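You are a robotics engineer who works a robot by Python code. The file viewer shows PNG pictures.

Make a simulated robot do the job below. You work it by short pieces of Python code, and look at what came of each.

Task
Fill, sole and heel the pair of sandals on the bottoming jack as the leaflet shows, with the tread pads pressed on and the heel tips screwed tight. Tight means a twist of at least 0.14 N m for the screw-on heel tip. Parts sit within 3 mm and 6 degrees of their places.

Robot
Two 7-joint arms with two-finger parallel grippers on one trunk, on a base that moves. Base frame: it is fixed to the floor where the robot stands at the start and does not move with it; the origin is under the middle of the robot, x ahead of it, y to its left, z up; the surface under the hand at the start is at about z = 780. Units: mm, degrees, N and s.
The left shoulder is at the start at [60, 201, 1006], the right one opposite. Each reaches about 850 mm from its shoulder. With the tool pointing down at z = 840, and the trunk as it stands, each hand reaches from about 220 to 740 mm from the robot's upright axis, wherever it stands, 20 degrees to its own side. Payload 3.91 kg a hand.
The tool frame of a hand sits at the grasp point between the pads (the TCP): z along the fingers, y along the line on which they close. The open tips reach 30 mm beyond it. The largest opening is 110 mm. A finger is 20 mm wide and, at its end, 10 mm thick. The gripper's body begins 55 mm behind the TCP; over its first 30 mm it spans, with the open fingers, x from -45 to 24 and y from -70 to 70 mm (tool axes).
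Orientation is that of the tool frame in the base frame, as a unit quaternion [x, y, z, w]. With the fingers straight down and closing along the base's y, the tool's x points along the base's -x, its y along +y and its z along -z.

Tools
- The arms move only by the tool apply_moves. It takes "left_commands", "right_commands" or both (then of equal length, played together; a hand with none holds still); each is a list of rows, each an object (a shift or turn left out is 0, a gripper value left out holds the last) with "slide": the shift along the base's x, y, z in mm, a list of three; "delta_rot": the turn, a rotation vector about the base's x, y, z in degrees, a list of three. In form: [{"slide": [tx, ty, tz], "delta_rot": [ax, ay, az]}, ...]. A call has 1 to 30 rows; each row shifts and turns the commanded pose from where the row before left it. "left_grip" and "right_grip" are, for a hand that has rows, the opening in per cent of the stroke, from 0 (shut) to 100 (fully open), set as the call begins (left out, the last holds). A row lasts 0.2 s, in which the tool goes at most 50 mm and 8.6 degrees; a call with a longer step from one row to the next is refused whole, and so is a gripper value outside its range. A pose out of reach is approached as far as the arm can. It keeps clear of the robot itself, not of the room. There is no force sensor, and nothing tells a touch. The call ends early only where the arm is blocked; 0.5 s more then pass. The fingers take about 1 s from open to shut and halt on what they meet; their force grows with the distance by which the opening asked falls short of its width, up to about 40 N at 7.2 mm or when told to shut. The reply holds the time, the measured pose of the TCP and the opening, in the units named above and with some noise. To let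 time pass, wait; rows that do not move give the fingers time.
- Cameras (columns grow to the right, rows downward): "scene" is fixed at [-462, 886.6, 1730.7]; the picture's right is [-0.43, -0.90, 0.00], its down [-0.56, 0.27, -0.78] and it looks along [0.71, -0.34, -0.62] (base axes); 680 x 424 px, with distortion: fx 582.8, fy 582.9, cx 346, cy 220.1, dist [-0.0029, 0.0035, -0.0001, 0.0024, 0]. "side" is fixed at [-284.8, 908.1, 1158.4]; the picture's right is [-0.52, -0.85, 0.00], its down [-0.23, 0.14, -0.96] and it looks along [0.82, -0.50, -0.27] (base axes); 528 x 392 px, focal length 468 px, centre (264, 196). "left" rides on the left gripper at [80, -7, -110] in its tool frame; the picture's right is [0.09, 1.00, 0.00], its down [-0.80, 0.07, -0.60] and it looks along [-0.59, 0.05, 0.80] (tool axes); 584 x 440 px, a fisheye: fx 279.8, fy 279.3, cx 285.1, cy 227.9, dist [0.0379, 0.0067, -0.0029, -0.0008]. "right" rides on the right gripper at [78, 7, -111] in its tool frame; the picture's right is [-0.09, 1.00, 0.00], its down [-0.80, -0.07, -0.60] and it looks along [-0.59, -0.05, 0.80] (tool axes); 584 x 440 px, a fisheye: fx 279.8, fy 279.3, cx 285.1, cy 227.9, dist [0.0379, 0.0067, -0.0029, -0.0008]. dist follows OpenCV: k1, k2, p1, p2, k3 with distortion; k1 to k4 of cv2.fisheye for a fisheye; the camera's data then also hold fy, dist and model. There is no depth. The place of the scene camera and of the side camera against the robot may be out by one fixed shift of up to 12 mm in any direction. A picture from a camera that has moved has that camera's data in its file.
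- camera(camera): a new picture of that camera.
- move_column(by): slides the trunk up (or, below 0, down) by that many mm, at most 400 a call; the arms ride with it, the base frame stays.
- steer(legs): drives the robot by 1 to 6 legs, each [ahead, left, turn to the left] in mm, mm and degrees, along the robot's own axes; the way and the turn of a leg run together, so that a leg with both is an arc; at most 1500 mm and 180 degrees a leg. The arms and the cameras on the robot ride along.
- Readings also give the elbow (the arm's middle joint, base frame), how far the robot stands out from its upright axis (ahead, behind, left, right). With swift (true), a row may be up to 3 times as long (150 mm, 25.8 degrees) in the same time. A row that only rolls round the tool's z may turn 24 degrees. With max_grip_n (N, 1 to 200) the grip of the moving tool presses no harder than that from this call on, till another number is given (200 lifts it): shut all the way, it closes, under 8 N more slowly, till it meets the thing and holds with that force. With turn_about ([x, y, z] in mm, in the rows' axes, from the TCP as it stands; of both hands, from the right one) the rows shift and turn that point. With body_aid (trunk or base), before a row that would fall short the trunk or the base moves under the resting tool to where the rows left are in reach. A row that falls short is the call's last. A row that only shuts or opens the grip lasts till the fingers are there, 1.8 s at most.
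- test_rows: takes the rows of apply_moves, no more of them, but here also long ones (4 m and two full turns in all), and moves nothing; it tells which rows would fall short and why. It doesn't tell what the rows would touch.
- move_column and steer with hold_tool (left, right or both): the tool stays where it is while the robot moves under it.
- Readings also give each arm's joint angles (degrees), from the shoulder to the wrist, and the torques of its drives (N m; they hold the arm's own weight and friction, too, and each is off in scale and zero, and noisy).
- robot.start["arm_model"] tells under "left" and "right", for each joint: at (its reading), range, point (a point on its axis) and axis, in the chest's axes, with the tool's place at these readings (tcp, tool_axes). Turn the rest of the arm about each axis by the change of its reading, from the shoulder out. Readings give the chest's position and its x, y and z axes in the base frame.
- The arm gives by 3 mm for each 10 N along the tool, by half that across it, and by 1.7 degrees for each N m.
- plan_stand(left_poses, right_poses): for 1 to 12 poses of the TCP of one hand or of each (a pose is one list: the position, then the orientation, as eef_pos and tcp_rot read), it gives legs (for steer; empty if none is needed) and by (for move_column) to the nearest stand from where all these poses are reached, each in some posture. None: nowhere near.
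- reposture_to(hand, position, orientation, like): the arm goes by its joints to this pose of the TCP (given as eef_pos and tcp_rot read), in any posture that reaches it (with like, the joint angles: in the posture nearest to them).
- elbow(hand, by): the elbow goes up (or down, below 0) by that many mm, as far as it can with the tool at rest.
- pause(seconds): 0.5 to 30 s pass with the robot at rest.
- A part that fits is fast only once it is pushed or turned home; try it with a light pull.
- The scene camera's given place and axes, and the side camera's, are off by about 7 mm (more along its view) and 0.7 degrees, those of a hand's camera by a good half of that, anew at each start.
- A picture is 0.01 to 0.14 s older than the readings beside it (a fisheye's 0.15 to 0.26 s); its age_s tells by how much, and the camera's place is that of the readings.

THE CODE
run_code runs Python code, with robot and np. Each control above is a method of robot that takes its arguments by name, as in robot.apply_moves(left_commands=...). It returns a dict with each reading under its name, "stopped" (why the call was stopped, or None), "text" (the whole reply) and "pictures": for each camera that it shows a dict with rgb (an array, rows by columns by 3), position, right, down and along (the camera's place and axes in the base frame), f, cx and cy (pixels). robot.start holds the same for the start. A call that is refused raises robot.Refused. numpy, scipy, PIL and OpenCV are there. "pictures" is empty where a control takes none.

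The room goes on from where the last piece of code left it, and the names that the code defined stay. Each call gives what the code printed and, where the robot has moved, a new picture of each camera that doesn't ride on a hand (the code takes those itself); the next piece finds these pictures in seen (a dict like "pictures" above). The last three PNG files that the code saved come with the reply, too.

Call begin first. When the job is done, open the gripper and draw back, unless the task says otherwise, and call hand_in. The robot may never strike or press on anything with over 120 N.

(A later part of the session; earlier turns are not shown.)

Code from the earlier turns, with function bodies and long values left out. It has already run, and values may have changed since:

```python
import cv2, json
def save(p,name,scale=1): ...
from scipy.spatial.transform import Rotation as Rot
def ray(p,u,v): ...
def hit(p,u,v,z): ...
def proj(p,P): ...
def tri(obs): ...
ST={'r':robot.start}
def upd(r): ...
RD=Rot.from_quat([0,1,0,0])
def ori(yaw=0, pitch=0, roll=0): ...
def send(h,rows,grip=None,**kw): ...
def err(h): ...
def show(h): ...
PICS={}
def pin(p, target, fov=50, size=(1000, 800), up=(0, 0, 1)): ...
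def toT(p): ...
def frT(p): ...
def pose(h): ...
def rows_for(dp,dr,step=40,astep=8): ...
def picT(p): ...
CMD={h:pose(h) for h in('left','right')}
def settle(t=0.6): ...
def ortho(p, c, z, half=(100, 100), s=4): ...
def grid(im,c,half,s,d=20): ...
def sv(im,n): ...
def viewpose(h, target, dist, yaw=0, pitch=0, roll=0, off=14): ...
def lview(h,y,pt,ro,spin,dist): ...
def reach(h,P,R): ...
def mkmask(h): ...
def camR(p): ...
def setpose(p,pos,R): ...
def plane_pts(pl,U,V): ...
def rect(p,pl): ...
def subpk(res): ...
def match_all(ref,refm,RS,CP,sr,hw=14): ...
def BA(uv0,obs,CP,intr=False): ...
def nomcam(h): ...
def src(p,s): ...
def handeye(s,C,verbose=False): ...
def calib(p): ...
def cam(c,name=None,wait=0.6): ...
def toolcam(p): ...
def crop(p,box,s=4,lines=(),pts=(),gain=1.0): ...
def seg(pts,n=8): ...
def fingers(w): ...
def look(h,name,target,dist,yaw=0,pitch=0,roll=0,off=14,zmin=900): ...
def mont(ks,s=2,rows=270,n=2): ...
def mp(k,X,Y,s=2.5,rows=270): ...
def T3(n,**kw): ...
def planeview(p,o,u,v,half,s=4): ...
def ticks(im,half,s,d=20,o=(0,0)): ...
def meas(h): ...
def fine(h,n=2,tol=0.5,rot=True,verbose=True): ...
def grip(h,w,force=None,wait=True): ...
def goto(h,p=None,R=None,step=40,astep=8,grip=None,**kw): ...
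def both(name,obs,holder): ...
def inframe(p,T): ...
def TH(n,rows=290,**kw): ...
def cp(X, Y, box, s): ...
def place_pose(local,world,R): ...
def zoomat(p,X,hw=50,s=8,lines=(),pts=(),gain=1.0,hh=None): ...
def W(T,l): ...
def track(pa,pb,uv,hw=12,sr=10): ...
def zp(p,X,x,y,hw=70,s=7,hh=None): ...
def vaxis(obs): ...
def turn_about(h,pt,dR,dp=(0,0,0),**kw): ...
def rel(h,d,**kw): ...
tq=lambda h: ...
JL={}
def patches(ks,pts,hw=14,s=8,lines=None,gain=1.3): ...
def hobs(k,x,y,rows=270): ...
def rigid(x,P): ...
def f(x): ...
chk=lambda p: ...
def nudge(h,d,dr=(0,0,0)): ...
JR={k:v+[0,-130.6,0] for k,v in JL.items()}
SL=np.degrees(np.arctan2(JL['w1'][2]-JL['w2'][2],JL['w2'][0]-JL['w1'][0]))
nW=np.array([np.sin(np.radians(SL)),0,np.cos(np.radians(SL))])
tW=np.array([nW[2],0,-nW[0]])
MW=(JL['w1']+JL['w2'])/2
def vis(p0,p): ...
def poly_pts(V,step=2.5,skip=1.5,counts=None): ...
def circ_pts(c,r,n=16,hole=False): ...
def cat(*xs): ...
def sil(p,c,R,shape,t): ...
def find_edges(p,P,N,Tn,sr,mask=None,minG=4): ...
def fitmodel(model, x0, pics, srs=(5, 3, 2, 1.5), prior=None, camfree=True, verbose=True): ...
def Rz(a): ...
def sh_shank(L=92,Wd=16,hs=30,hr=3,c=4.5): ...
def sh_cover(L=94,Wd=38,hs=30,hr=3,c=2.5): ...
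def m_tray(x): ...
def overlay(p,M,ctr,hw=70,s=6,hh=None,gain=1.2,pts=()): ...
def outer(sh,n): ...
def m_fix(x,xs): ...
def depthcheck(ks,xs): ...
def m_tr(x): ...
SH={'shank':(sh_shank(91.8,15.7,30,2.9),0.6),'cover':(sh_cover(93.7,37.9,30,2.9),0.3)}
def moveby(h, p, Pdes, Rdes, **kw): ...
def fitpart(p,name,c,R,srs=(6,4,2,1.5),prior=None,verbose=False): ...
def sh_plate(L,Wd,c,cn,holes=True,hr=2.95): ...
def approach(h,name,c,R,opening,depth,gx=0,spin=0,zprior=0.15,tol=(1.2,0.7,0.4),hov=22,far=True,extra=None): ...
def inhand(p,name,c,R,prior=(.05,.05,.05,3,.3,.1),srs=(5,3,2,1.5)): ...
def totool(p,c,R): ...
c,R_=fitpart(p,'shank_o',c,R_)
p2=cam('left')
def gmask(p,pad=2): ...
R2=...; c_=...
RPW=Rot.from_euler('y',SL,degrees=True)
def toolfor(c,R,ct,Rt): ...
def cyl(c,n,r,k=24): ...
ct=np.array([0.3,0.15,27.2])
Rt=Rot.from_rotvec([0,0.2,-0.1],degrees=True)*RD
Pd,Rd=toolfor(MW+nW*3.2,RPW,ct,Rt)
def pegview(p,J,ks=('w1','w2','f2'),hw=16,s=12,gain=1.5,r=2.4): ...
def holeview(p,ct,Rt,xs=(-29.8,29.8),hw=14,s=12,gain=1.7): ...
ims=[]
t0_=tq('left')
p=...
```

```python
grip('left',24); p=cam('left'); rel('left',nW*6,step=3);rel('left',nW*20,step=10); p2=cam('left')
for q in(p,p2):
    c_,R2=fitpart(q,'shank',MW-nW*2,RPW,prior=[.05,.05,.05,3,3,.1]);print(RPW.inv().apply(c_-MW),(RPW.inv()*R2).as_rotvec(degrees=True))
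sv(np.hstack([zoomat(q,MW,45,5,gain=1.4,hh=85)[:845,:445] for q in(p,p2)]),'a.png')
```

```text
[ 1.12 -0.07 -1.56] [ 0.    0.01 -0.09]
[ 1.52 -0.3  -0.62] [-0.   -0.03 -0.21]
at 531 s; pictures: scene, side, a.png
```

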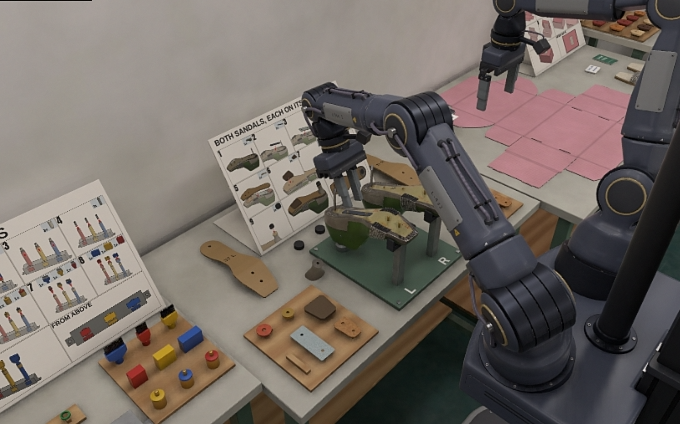

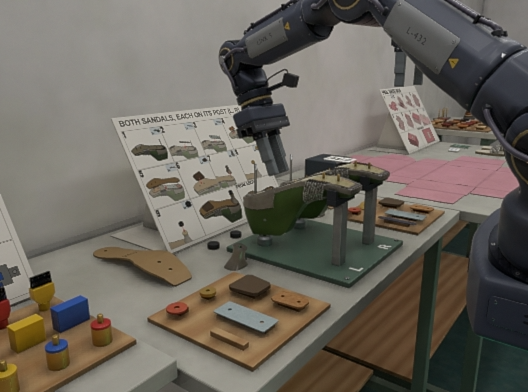

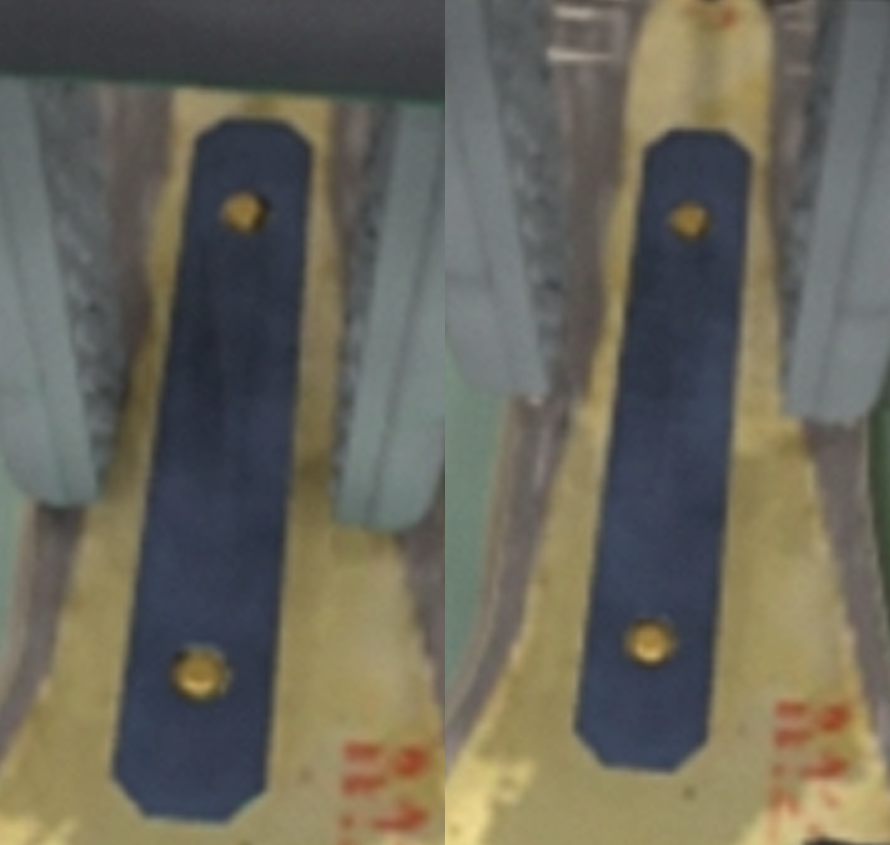

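```python
goto('left',[540,100,1060],ori(0,-10));goto('left',[430,300,1060],ori(0,0))
cS=np.array([408.7,-230.3,798.8]);cC=np.array([408.7,-285,798.8])
goto('right',[408.7,-230.3,1000],ori(0,0),grip=28/1.1);goto('right',[408.7,-230.3,850],ori(0,0))
p=cam('right');cS,R_=fitpart(p,'shank_o',cS,Rz(0));print(cS,fitpart(p,'cover',cC,Rz(0))[0])
grip('right',0,force=10);moveby('right',p,[cS[0],cS[1],833],ori(0,0),step=6)
for i in range(10):
    p=cam('right');c_,_=fitpart(p,'cover',cC,Rz(0),srs=(4,2,1.5))
    print(CMD['right'][0][2].round(1),'read tip z',(p['T'][0][2]-30).round(2),'cover z',c_[2].round(2),'tip above cover',(p['T'][0][2]-30-c_[2]).round(2),ST['bias'].round(2),tq('right')[[1,3]])
    if i==0:t0_=tq('right')
    if tq('right')[1]-t0_[1]>2 : break
    rel('right',[0,0,-1.0])
rel('right',[0,0,12]);grip('right',28);p=cam('right');print(fitpart(p,'shank_o',cS,Rz(0))[0],fitpart(p,'cover',cC,Rz(0))[0])
```

```text
[ 408.01 -229.29  798.59] [ 408.3  -283.68  799.47]
833.0 read tip z 804.23 cover z 798.63 tip above cover 5.6 -0.05 [-10.57  -0.32]
832.0 read tip z 803.94 cover z 798.91 tip above cover 5.03 -0.04 [-10.77  -0.14]
831.0 read tip z 803.51 cover z 798.96 tip above cover 4.55 -0.06 [-10.63  -0.14]
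830.0 read tip z 801.33 cover z 798.48 tip above cover 2.85 -0.04 [-10.88  -0.1 ]
829.0 read tip z 800.85 cover z 799.72 tip above cover 1.13 -0.05 [-11.04  -0.3 ]
828.0 read tip z 798.83 cover z 798.39 tip above cover 0.44 -0.08 [-10.8  -0.1]
827.0 read tip z 798.44 cover z 798.54 tip above cover -0.1 -0.07 [-11.    -0.06]
826.0 read tip z 798.3 cover z 798.59 tip above cover -0.28 -0.08 [-10.1    0.47]
825.0 read tip z 798.43 cover z 798.88 tip above cover -0.45 -0.08 [-9.49 -0.33]
824.0 read tip z 797.73 cover z 798.11 tip above cover -0.39 -0.09 [-7.8   0.53]
[ 408.72 -229.68  797.97] [ 409.22 -284.48  798.42]
at 554 s; pictures: scene, side
```

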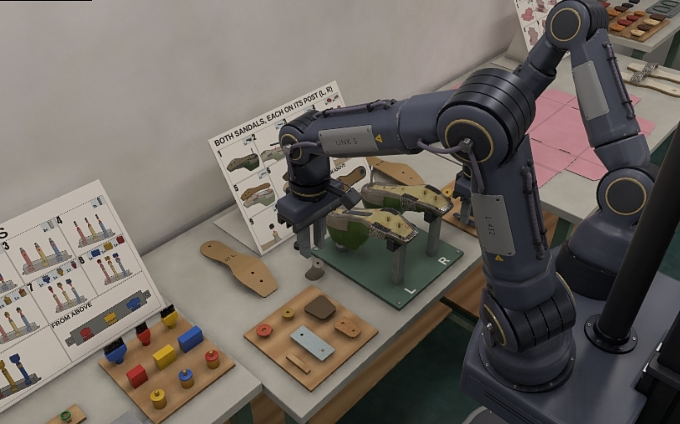

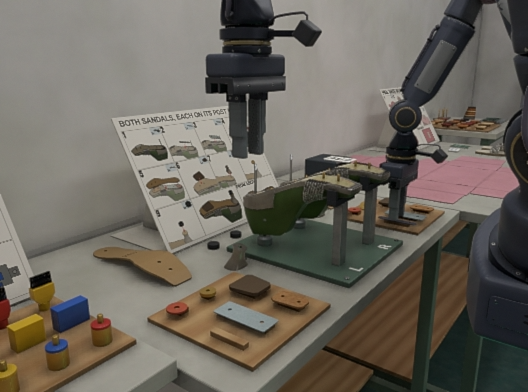

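```python
def grasp(h,name,p,c,R,force=15,lift=15,name2=None):
    ct,Rt=totool(p,c,R);w=grip(h,0,force=force)
    rel(h,[0,0,lift],step=5);p2=cam(h)
    c2,R2=inhand(p2,name2 or name,ct,Rt,prior=(.05,.05,.3,5,5,.1))
    print('width',w,p2['w'],'before',ct,'in hand',c2,(R2*Rt.inv()).as_rotvec(degrees=True),'bias %.2f'%ST['bias'])
    return p2,c2,R2
def hover(h,c,R,ct,Rt,hs,n=None):
    n=R.apply([0,0,1.]) if n is None else n
    for i,hh in enumerate(hs):
        Pd,Rd=toolfor(c+n*hh,R,ct,Rt)
        if i==0: goto(h,Pd,Rd,step=25)
        else: moveby(h,p,Pd,Rd,step=10)
        p=cam(h)
    print('hover',R.inv().apply(W(p['T'],ct)-c),(R.inv()*p['T'][1]*Rt).as_rotvec(degrees=True));return p
p,c,R_=approach('right','shank_o',[408.4,-229.5,798.3],Rz(0),28,2.1,far=False,hov=10)
p2,ct,Rt=grasp('right','shank_o',p,c,R_,name2='shank')
MR=(JR['w1']+JR['w2'])/2
if p2['w']>14:
    goto('right',[420,-230,1020],ori(0,0));goto('right',[540,-110,1050],ori(0,-12))
    p=hover('right',MR+tW*0.5,RPW,ct,Rt,[30,8,3.5]);sv(holeview(p,ct,Rt),'a.png')
```

```text
0 part [ 408.27 -228.57  799.57] [-0.   -0.    0.04] err [ 1.25  2.04 10.23] bias 0.01 
1 part [ 408.46 -228.48  798.93] [-0.    0.    0.07] err [-0.3   0.03  6.07] bias 0.02 
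2 part [ 408.36 -228.88  797.76] [-0.    0.    0.04] err [ 0.48  0.07 -0.61] bias 0.03 
3 part [ 408.49 -228.57  797.95] [-0.    0.    0.16] err [-0.06  0.38  0.12] bias 0.07 
width 15.5 15.5 before [-0.12 -0.31 28.03] in hand [-0.5   0.21 27.97] [ 0.   -0.   -0.45] bias 0.07
hover [-0.59 -0.22  3.85] [-0.17  0.13 -0.12]
at 569 s; pictures: scene, side, a.png
```

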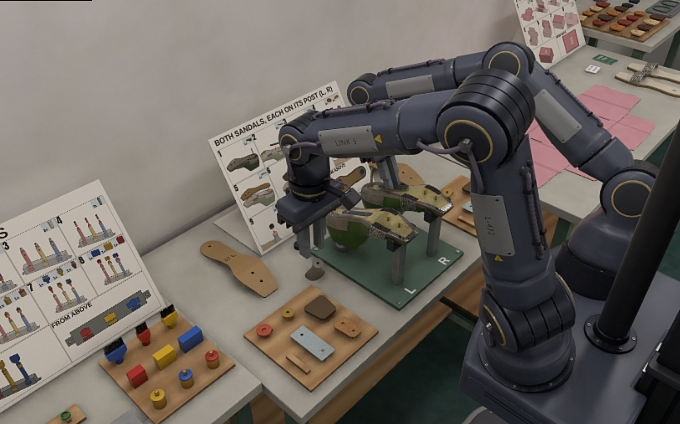

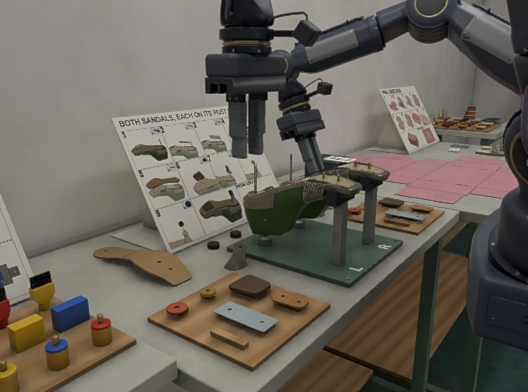

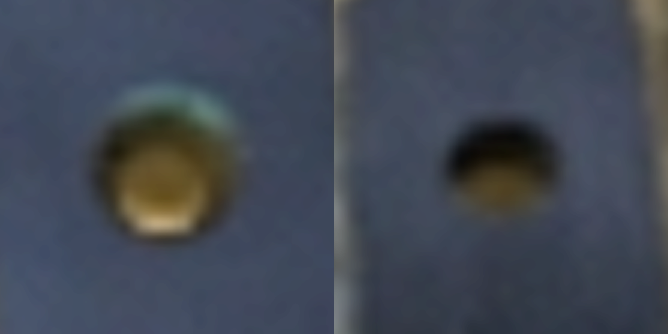

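```python
def descend(h,n,steps,ct,Rt,c,R,first=(0,0,0),thr=1.2,view=None):
    ims=[];t0=tq(h)
    for i,d in enumerate(steps):
        rel(h,-n*d+(np.array(first,float) if i==0 else 0),step=2);p=cam(h);dt=tq(h)-t0
        print(R.inv().apply(W(p['T'],ct)-c),dt[:6],p['w'])
        if view: ims.append(view(p))
        if dt[1]+dt[3]>2*thr:break
    return p,ims
p,ims=descend('right',nW,[2,1.5,1.2,1],ct,Rt,MR,RPW,-0.3*tW,view=lambda p:holeview(p,ct,Rt,hw=10,s=10))
sv(np.hstack(ims),'a.png')
```

```text
[-0.31  0.99  1.19] [-0.23 -0.03  0.29  0.32  0.03  0.01] 15.5
[0.28 1.19 0.91] [-0.45  0.01  0.31  0.7   0.24  0.06] 15.5
[ 0.51 -0.26  0.02] [ 1.14  0.87 -0.5   1.14 -0.36  0.2 ] 15.5
[ 0.96 -0.38 -0.32] [ 0.96  1.96 -0.43  1.87 -0.11  0.21] 15.5
at 574 s; pictures: scene, side, a.png
```

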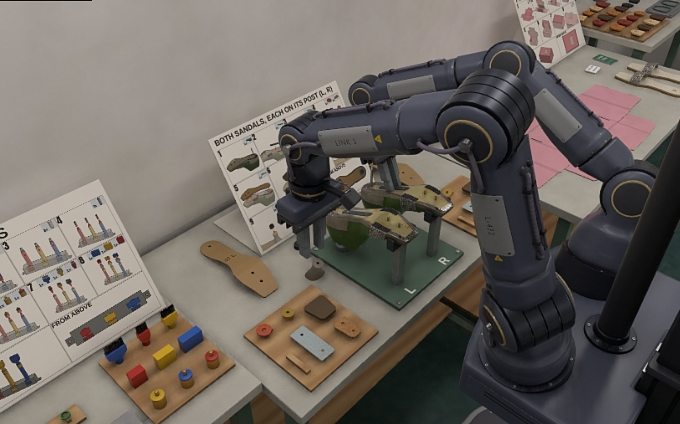

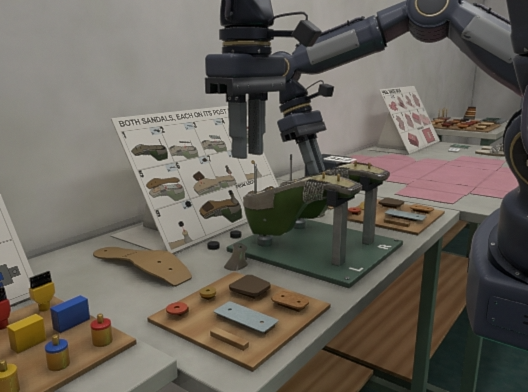

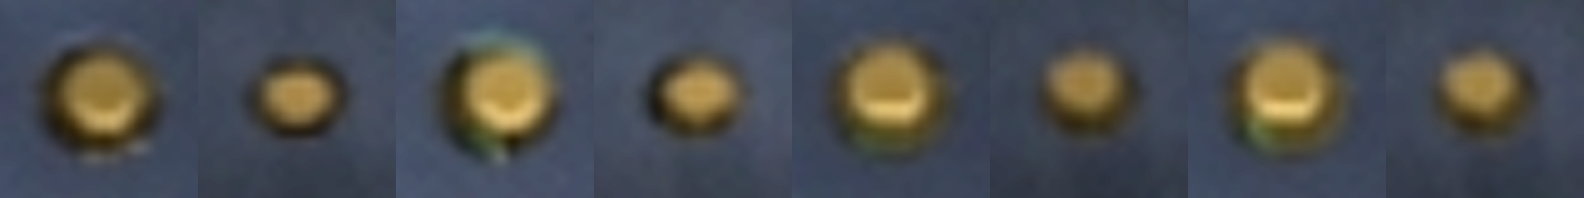

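```python
grip('right',24); rel('right',nW*6,step=3);rel('right',nW*20,step=10); q=cam('right')
c_,R2=fitpart(q,'shank',MR-nW*1,RPW,prior=[.05,.05,.05,3,3,.1]);print(RPW.inv().apply(c_-MR),(RPW.inv()*R2).as_rotvec(degrees=True))
sv(zoomat(q,MR,45,4,gain=1.4,hh=75),'b.png')
goto('right',[540,-110,1060],ori(0,-10));goto('right',[430,-290,1060],ori(0,0))
p,c,R_=approach('left','cover',[421.9,318.6,798.7],Rz(0.1),50,2.3)
p2,ct,Rt=grasp('left','cover',p,c,R_)
if p2['w']>35:
    goto('left',[430,300,1020],ori(0,0));goto('left',[540,100,1050],ori(0,-12))
    p=hover('left',MW+tW*0.4,RPW,ct,Rt,[30,8,4]);sv(holeview(p,ct,Rt),'a.png')
```

```text
[ 2.05  0.76 -1.63] [ 0.   -0.03 -0.15]
0 part [422.01 318.84 798.29] [0.   0.   0.05] err [-2.27  0.12 22.85] bias -0.01 
1 part [422.2  317.74 797.86] [0.   0.   0.01] err [0.98 0.27 5.35] bias -0.03 
2 part [422.16 318.75 797.91] [0.   0.   0.09] err [ 0.11  0.28 -0.76] bias -0.03 
3 part [422.16 317.99 797.7 ] [0.   0.   0.02] err [ 0.22 -0.35  0.86] bias -0.02 
4 part [422.17 318.44 798.92] [0.   0.01 0.16] err [-0.4  -0.31  0.18] bias -0.03 
width 37.0 37.0 before [-0.44  0.31 27.88] in hand [-0.39  0.19 27.57] [ 0.01  0.   -0.3 ] bias -0.05
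hover [0.34 1.87 3.58] [-0.28  0.25  0.08]
at 601 s; pictures: scene, side, b.png, a.png
```

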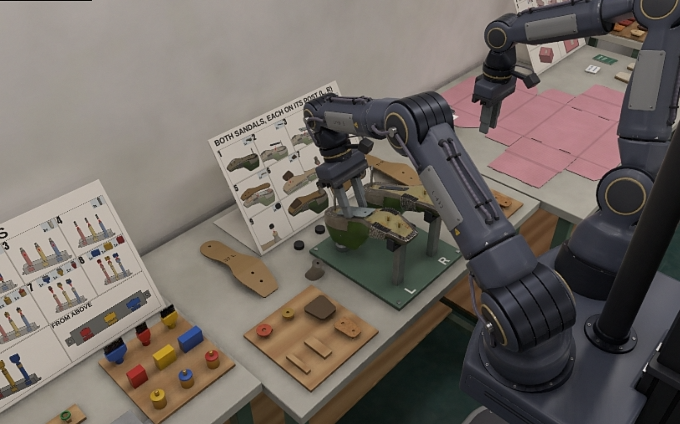

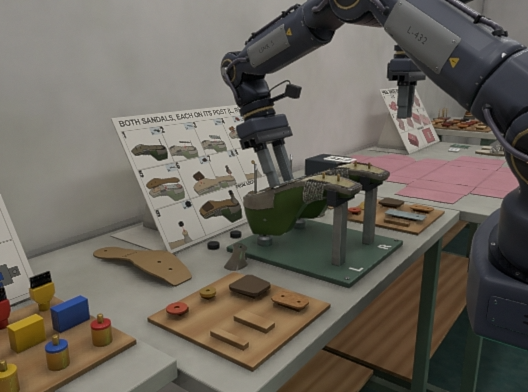

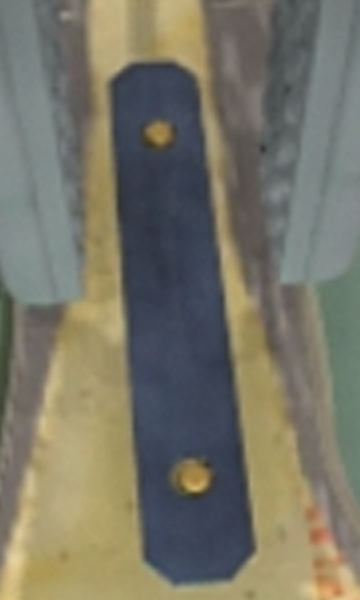

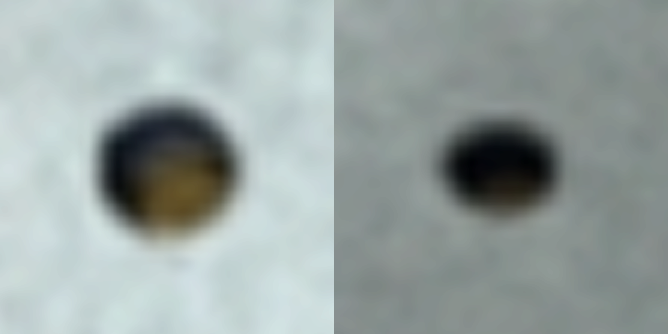

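```python
p,ims=descend('left',nW,[0.8],ct,Rt,MW,RPW,-0.8*tW+[0,-0.6,0],view=lambda p:holeview(p,ct,Rt))
sv(np.hstack(ims),'a.png')
```

```text
[0.23 1.07 2.66] [ 0.01  0.03  0.19 -0.02  0.02  0.01] 37.0
at 603 s; pictures: scene, side, a.png
```

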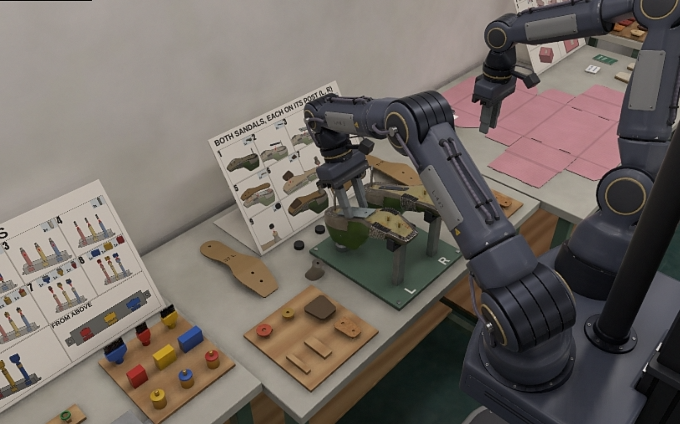

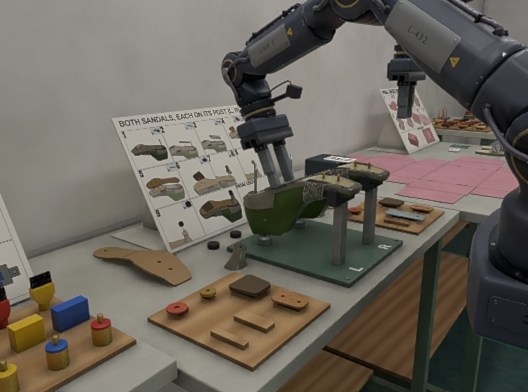

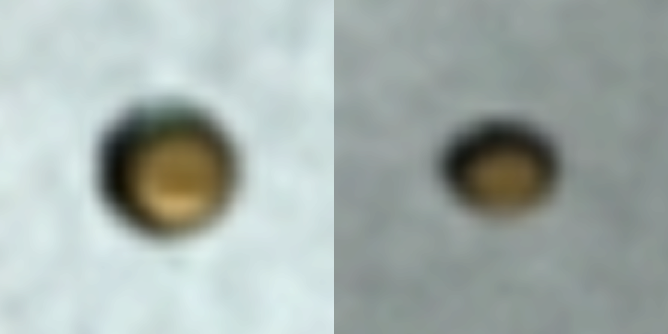

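```python
p,ims=descend('left',nW,[1.3,1.2,1],ct,Rt,MW,RPW,[0,-0.3,0],view=lambda p:holeview(p,ct,Rt,hw=10,s=10))
sv(np.hstack(ims),'a.png')
```

```text
[-0.24 -0.09  1.31] [ 0.73  0.25  0.03 -0.21 -0.05  0.07] 37.0
[-0.18  0.52 -0.75] [ 0.65  1.02 -0.67  0.73 -0.4  -0.1 ] 37.0
[-0.42  0.58 -0.46] [ 0.74  1.69 -0.16  1.16 -0.19  0.22] 37.0
at 607 s; pictures: scene, side, a.png
```

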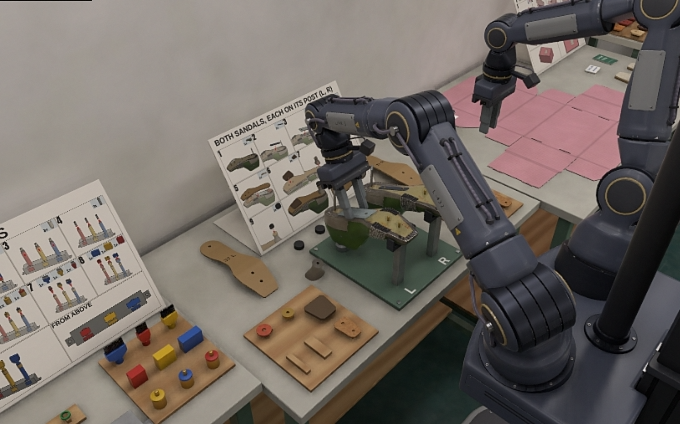

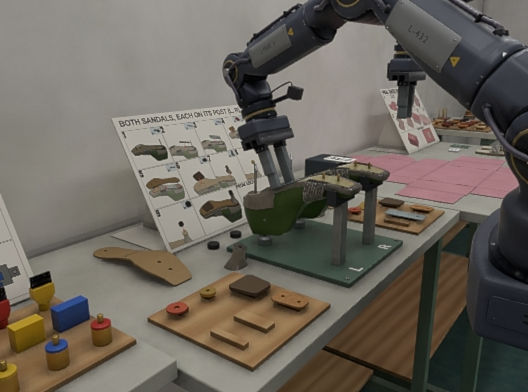

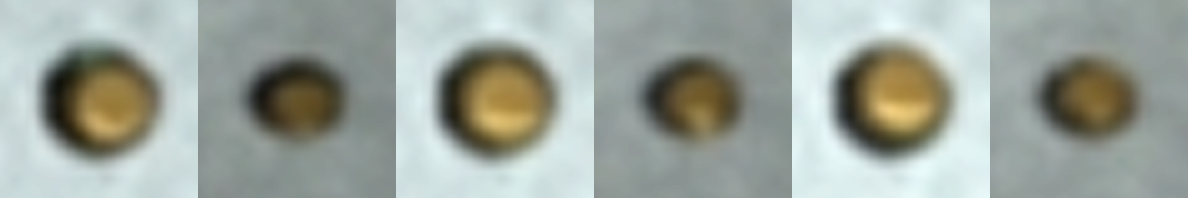

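```python
def release(h,w,n,name,c,R,hw=45,hh=75):
    grip(h,w); rel(h,n*6,step=3);rel(h,n*20,step=10); q=cam(h)
    if name:
        c_,R2=fitpart(q,name,c,R,prior=[.05,.05,.05,3,3,.1]);print('placed',R.inv().apply(c_-c),(R.inv()*R2).as_rotvec(degrees=True))
    sv(zoomat(q,c,hw,4,gain=1.3,hh=hh),'b.png');return q
release('left',46,nW,'cover',MW,RPW)
goto('left',[540,100,1060],ori(0,-10));goto('left',[430,300,1060],ori(0,0))
p,c,R_=approach('right','cover',[408.8,-284.3,798.7],Rz(0),50,2.2)
p2,ct,Rt=grasp('right','cover',p,c,R_)
if p2['w']>35:
    goto('right',[430,-280,1020],ori(0,0));goto('right',[540,-110,1050],ori(0,-12))
    p=hover('right',MR+tW*0.2,RPW,ct,Rt,[30,8,3.6]);sv(holeview(p,ct,Rt),'a.png')
```

```text
placed [ 0.98 -0.05 -0.5 ] [-0.    0.04 -0.05]
0 part [ 408.9  -284.55  798.71] [-0.    0.    0.13] err [-0.66  1.75 21.5 ] bias -0.02 
1 part [ 409.19 -285.3   798.46] [-0.   0.   0.1] err [ 0.65 -0.96  4.97] bias -0.03 
2 part [ 409.14 -285.04  798.47] [-0.    0.   -0.03] err [0.11 0.56 0.28] bias -0.06 
width 37.4 37.4 before [ 0.08 -0.6  28.08] in hand [ 0.69  0.19 27.12] [ 0.01  0.   -0.27] bias -0.11
hover [-0.94  0.2   4.23] [0.45 0.06 0.07]
at 632 s; pictures: scene, side, b.png, a.png
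```

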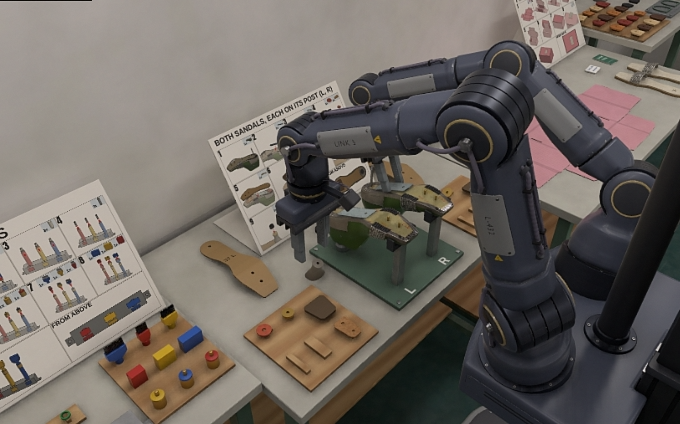

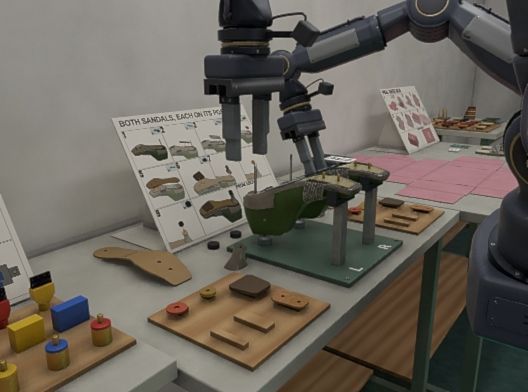

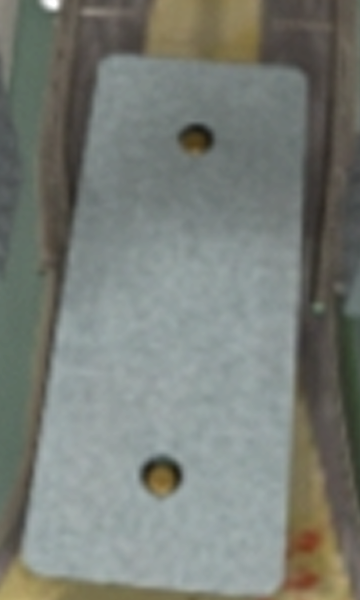

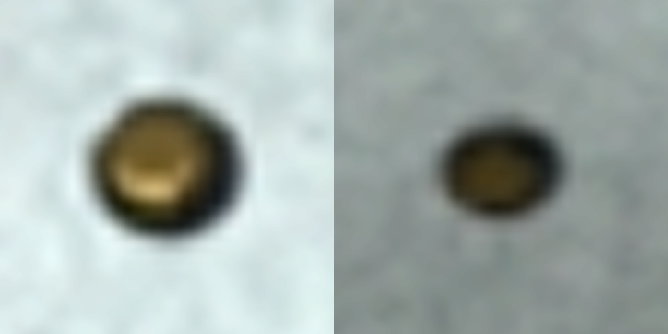

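```python
p,ims=descend('right',nW,[1.0,1.3,1.2,1],ct,Rt,MR,RPW,0.8*tW+[0,0.4,0],view=lambda p:holeview(p,ct,Rt,hw=10,s=10))
sv(np.hstack(ims),'a.png')
```

```text
[-0.24 -0.2   3.46] [-0.09 -0.12  0.01  0.14 -0.02 -0.03] 37.4
[ 0.25 -1.31  3.03] [ 0.33  0.26 -0.27 -0.29 -0.19  0.06] 37.4
[ 0.91 -0.88  0.53] [ 0.86 -0.01 -0.71  0.73 -0.28  0.33] 37.4
[ 0.65 -0.79  0.54] [ 0.77  0.93 -0.4   1.35 -0.15  0.36] 37.4
at 637 s; pictures: scene, side, a.png
```

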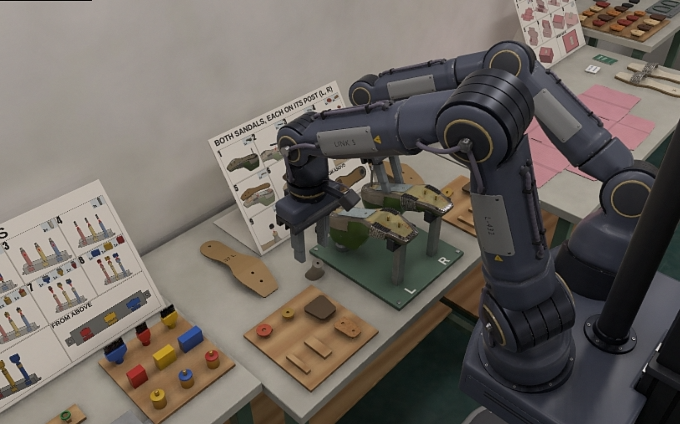

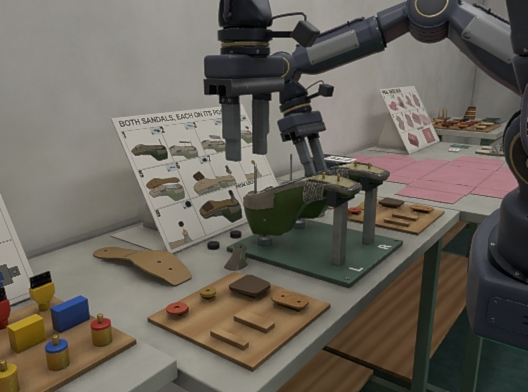

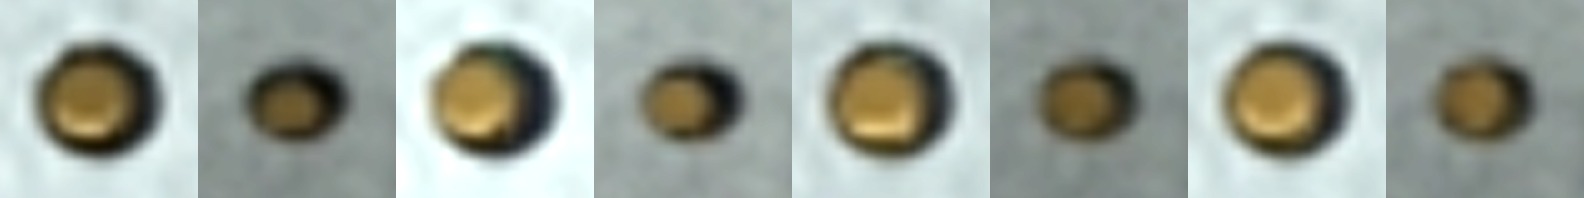

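```python
release('right',46,nW,'cover',MR,RPW)
goto('right',[540,-110,1060],ori(0,-10));goto('right',[430,-290,1060],ori(0,0))
for k in list(PICS):
    if PICS[k].get('hand')=='left' and 'T' in PICS[k]: PICS[k]=calib(PICS[k])
LT=[PICS['Lt%d'%i] for i in range(10)]
def sh_trap(xf,wf1,cf,wf2,cr,wr2,xr,wr1,cn=(2,10,2,9,2,10,2,7)):
    V=[(xf,-wf1),(xf+cf,-wf2),(xr-cr,-wr2),(xr,-wr1),(xr,wr1),(xr-cr,wr2),(xf+cf,wr2*0+wf2),(xf,wf1)]
    return poly_pts(V,counts=list(cn),skip=1.2)
def m2(x):
    return [(x[0:3],Rz(x[3]),cat(sh_trap(*x[4:12]),circ_pts((-15,0),x[13],10,True),circ_pts((15,0),x[13],10,True)),x[12]),
            (x[14:17],Rz(x[17]),sh_trap(-x[24],*x[19:26]),x[26]),
            (x[27:30],Rz(0),cat(circ_pts((0,0),x[30],24),circ_pts((0,0),x[31],10,True)),x[32]),
            (x[33:36],Rz(0),cat(circ_pts((0,0),x[36],24),circ_pts((0,0),x[37],10,True)),x[38])]
x0=[394,239,801,0,-28,9,5.5,15,6,19,27,14,2,3, 472.5,238.5,802,0,0,18,6,23.5,6,29,27.5,23,4, 517,361.5,801,16,4,3, 515.5,297,801,13.7,3,3]
pr=np.full(len(x0),0.02);pr[18]=5
x2,pcs=fitmodel(m2,x0,LT,srs=(5,3,2,1.5),prior=pr);print(x2[:14],x2[14:27],x2[27:33],x2[33:],sep='\n')
sv(np.hstack([overlay(pcs[i],m2(x2),c_,hw,s_)[:640,:640] for i,c_,hw,s_ in((0,[455,290,800],107,3),(9,[470,290,800],107,3))]),'a.png')
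```

```text
placed [ 0.96 -0.21  0.74] [-0.01  0.03  0.09]
edges 1710 med res 0.143
[395.69 239.91 800.37   0.   -27.79   9.28   5.21  14.66   6.96  18.81  26.7   13.94   0.15   2.97]
[472.97 240.41 802.59   0.19  -0.    16.59   6.3   22.86   6.75  28.96  27.78  23.96  -0.26]
[517.72 362.96 800.21  15.72   3.99   0.08]
[515.55 297.99 801.6   13.48   3.1   -0.19]
at 642 s; pictures: scene, side, b.png, a.png
```

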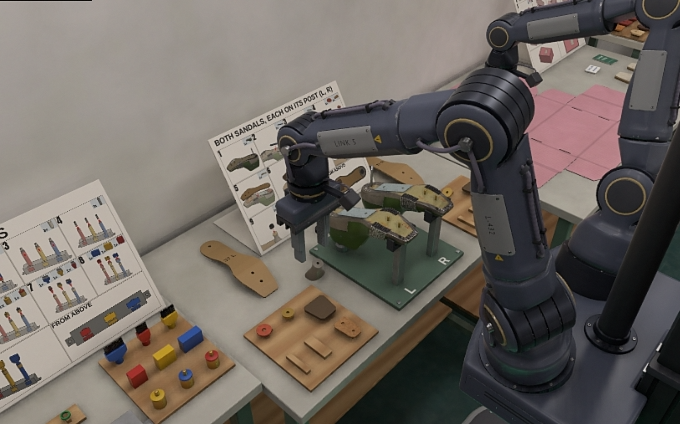

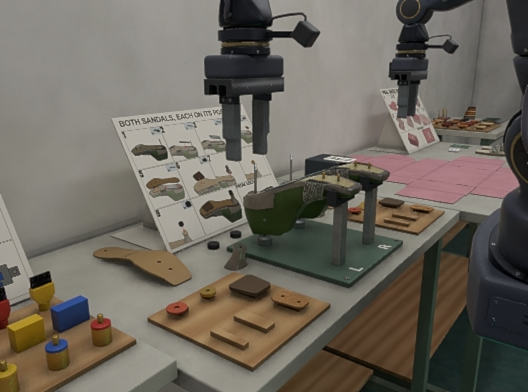

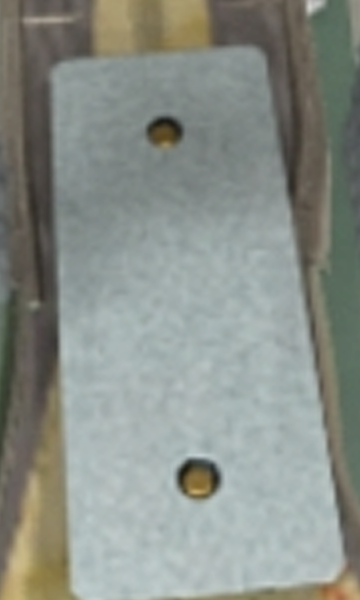

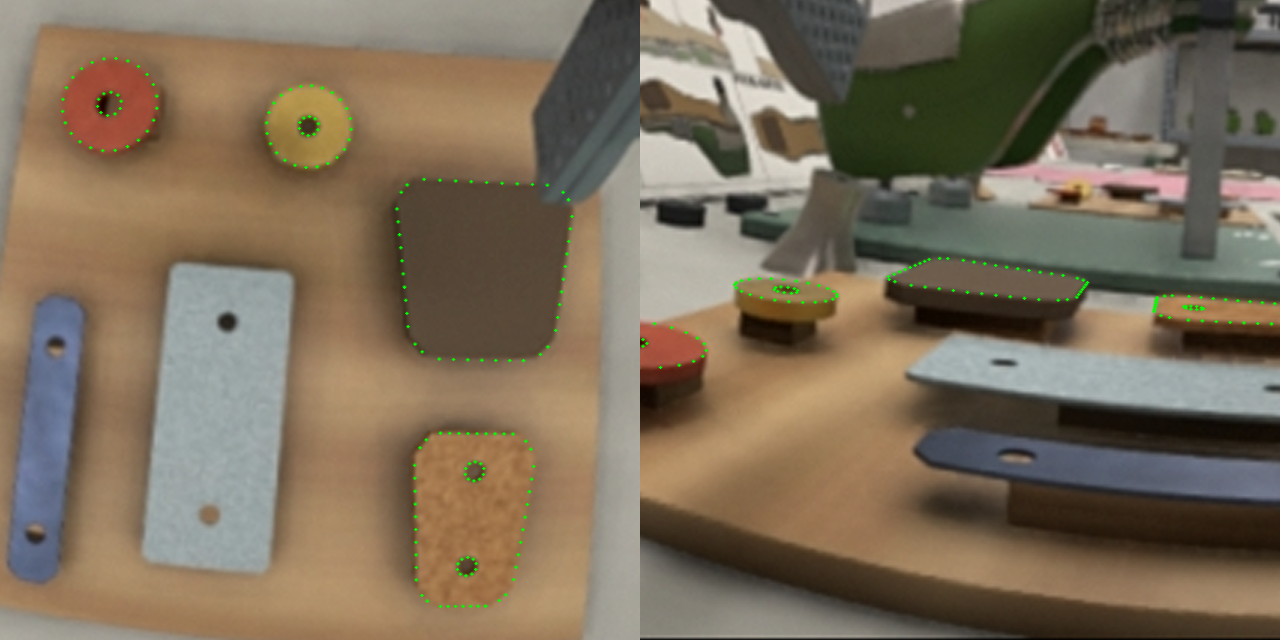

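```python
SH['cork']=(cat(sh_trap(*x2[4:12]),circ_pts((-14.95,0),2.97,10,True),circ_pts((14.95,0),2.97,10,True)),0.0)
SH['pad']=(sh_trap(-x2[24],*x2[19:26]),0.0)
SH['red']=(cat(circ_pts((0,0),15.72,32),circ_pts((0,0),3.99,12,True)),0.0)
SH['yel']=(cat(circ_pts((0,0),13.48,32),circ_pts((0,0),3.1,12,True)),0.0)
FLm=(JL['f1']+JL['f2'])/2;FRm=(JR['f1']+JR['f2'])/2;I3=Rot.identity()
goto('left',[410,270,960],ori(-90,0))
p,c,R_=approach('left','cork',x2[0:3],Rz(0),66,3.4,gx=-0.55,spin=-90,tol=(0.8,1.0,0.5))
show('left')
p2,ct,Rt=grasp('left','cork',p,c,R_,force=12)
if p2['w']>50:
    goto('left',[410,240,1040],ori(-90,0));goto('left',[431,61,1040],ori(-90,0))
    p=hover('left',FLm,I3,ct,Rt,[42]);sv(pegview(p,JL,('f1','f2'),hw=12,s=10),'c.png')
    p=hover('left',FLm,I3,ct,Rt,[20,9,5]);sv(holeview(p,ct,Rt,(15,-15)),'a.png');sv(pegview(p,JL,('f2','f1'),hw=14,r=1.8),'b.png')
```

```text
0 part [394.78 240.18 800.55] [-0.    0.    0.14] err [ 0.11  1.22 21.92] bias 0.01 
1 part [394.34 239.81 800.58] [-0.   -0.   -0.01] err [0.92 0.27 5.82] bias 0.03 
2 part [395.55 240.14 800.14] [-0.   -0.    0.02] err [-1.38 -0.85  0.06] bias 0.06 
3 part [395.18 240.28 800.36] [-0.   -0.    0.04] err [ 0.32  0.07 -0.08] bias 0.05 
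left p [394.87 240.53 826.3 ] err [-0.12  0.39 -0.44] [-0.13  0.19 -0.02] w 66.3 q [-7.6, 41.5, -19.7, 117.6, -19.3, 21.3, -79.3]
width 54.8 54.8 before [-0.01  0.32 26.52] in hand [ 0.12  0.64 26.04] [-0.   -0.01  0.33] bias 0.01
hover [ 2.01 -0.33 42.6 ] [-0.09 -0.19  0.35]
hover [-0.   -2.92  5.62] [0.01 0.05 0.19]
at 665 s; pictures: scene, side, c.png, a.png, b.png
```

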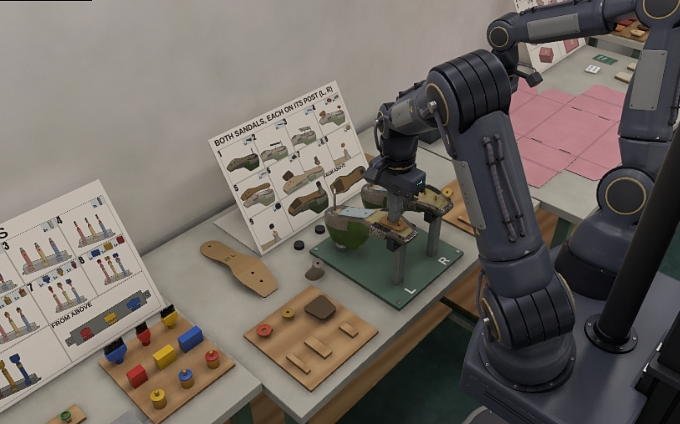

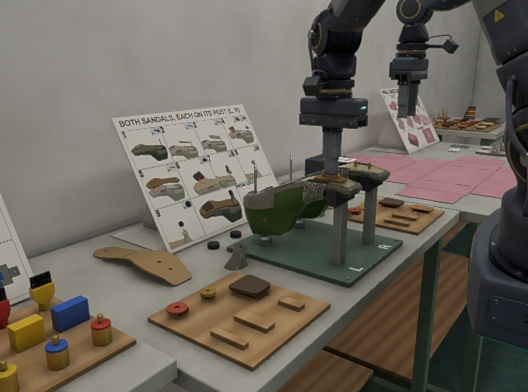

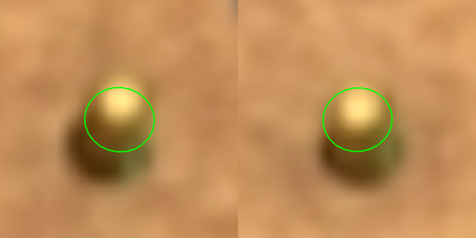

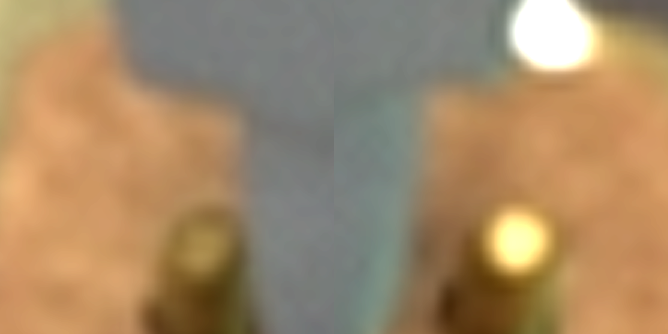

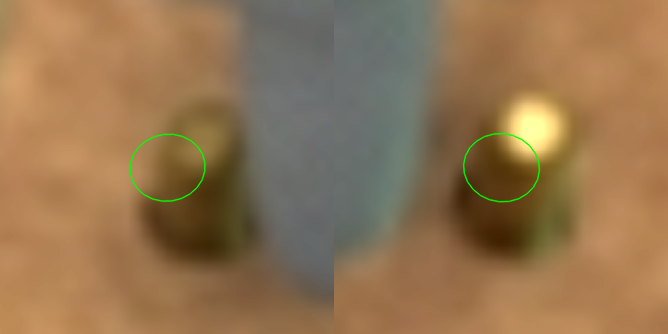

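```python
print(ST['r']['text']); print(p['w'],p['T'][0])
sv(crop(p,(60,0,520,270),2.5,gain=1.2)[::-1,::-1].copy(),'a.png')
sv(crop(p2,(160,60,420,270),2.5,gain=1.2)[::-1,::-1].copy(),'b.png')
```

```text
clock: 664.9
left_eef_pos: [345.4, 373.3, 992.7]
left_tcp_rot: [0.559, 0.829, -0.002, 0.0]
left_gripper_width: 0.0
left_joint angles: [-34.0, 33.7, -11.3, 101.1, -14.5, 55.1, -56.1]
left_joint torques: [-5.05, -10.87, 0.62, -4.55, 0.12, 0.13, -0.06]
left_elbow: [93.5, 426.9, 1375.9]
right_eef_pos: [472.2, 47.2, 1060.0]
right_tcp_rot: [-0.191, 0.982, 0.001, -0.001]
right_gripper_width: 46.4
right_joint angles: [-1.0, 13.2, -5.3, 99.2, -20.3, 67.5, 3.4]
right_joint torques: [-3.38, -7.07, 2.24, -3.6, 0.06, -0.06, 0.0]
right_elbow: [209.6, -76.7, 1386.5]
trunk travel left (down, up): [-520.0, 70.0]
robot x, y, heading: [-33.0, 161.4, 21.5]
stands out: [486.0, 287.0, 297.0, 375.0]
chest position: [-31.3, 163.4, 1076.8]
chest axes: [[0.9298, 0.368, -0.0017], [-0.368, 0.9298, 0.0006], [0.0018, 0.0001, 1.0]]
0.0 [430.36  57.58 992.71]
at 665 s; pictures: a.png, b.png
```

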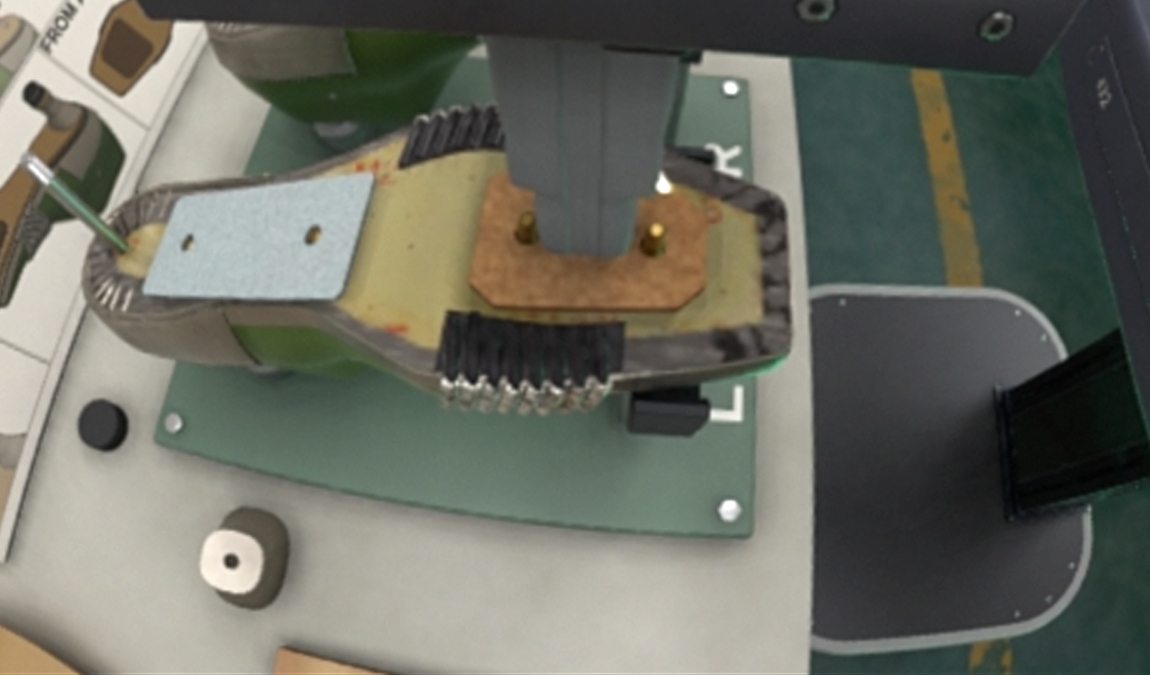

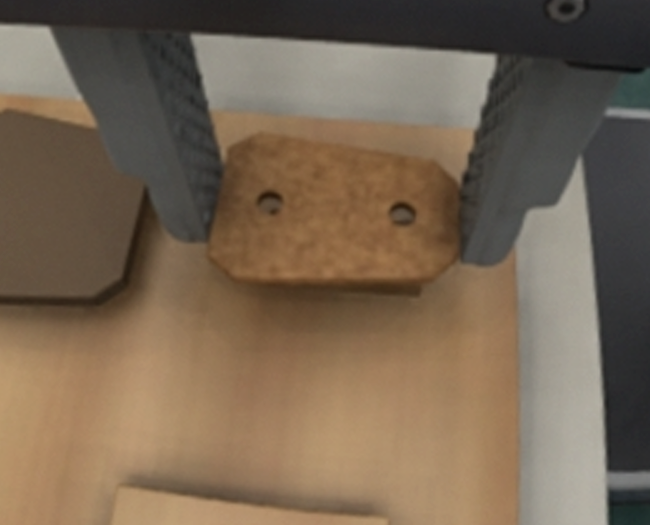

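```python
rel('left',[0,0,25],step=10);grip('left',70);q=cam('left')
c_,R2=fitpart(q,'cork',FLm-[0,0,7],I3,prior=[.05,.05,.05,1,1,.1]);print(c_-FLm,R2.as_rotvec(degrees=True))
sv(overlay(q,[(c_,R2,*SH['cork'])],c_,70,4,hh=45),'a.png')
c_,R2=fitpart(q,'cover',MW,RPW,prior=[.05,.05,.05,3,3,.1]);print(RPW.inv().apply(c_-MW))
P,Rr=viewpose('left',FLm-[0,0,8],190,-90,55,0,off=8);print(P)
goto('left',P+[0,40,40],Rr);goto('left',P,Rr);q=cam('left','K0')
sv(zoomat(q,FLm+[60,0,-15],170,3.5,gain=1.2,hh=65),'b.png')
goto('left',[450,260,1050],ori(-40,10))
```

```text
[-1.13 -0.03 -7.78] [-0.07  0.02 -0.71]
[-0.82  0.49  0.79]
[ 437.89   93.88 1041.74]
at 673 s; pictures: scene, side, a.png, b.png
```

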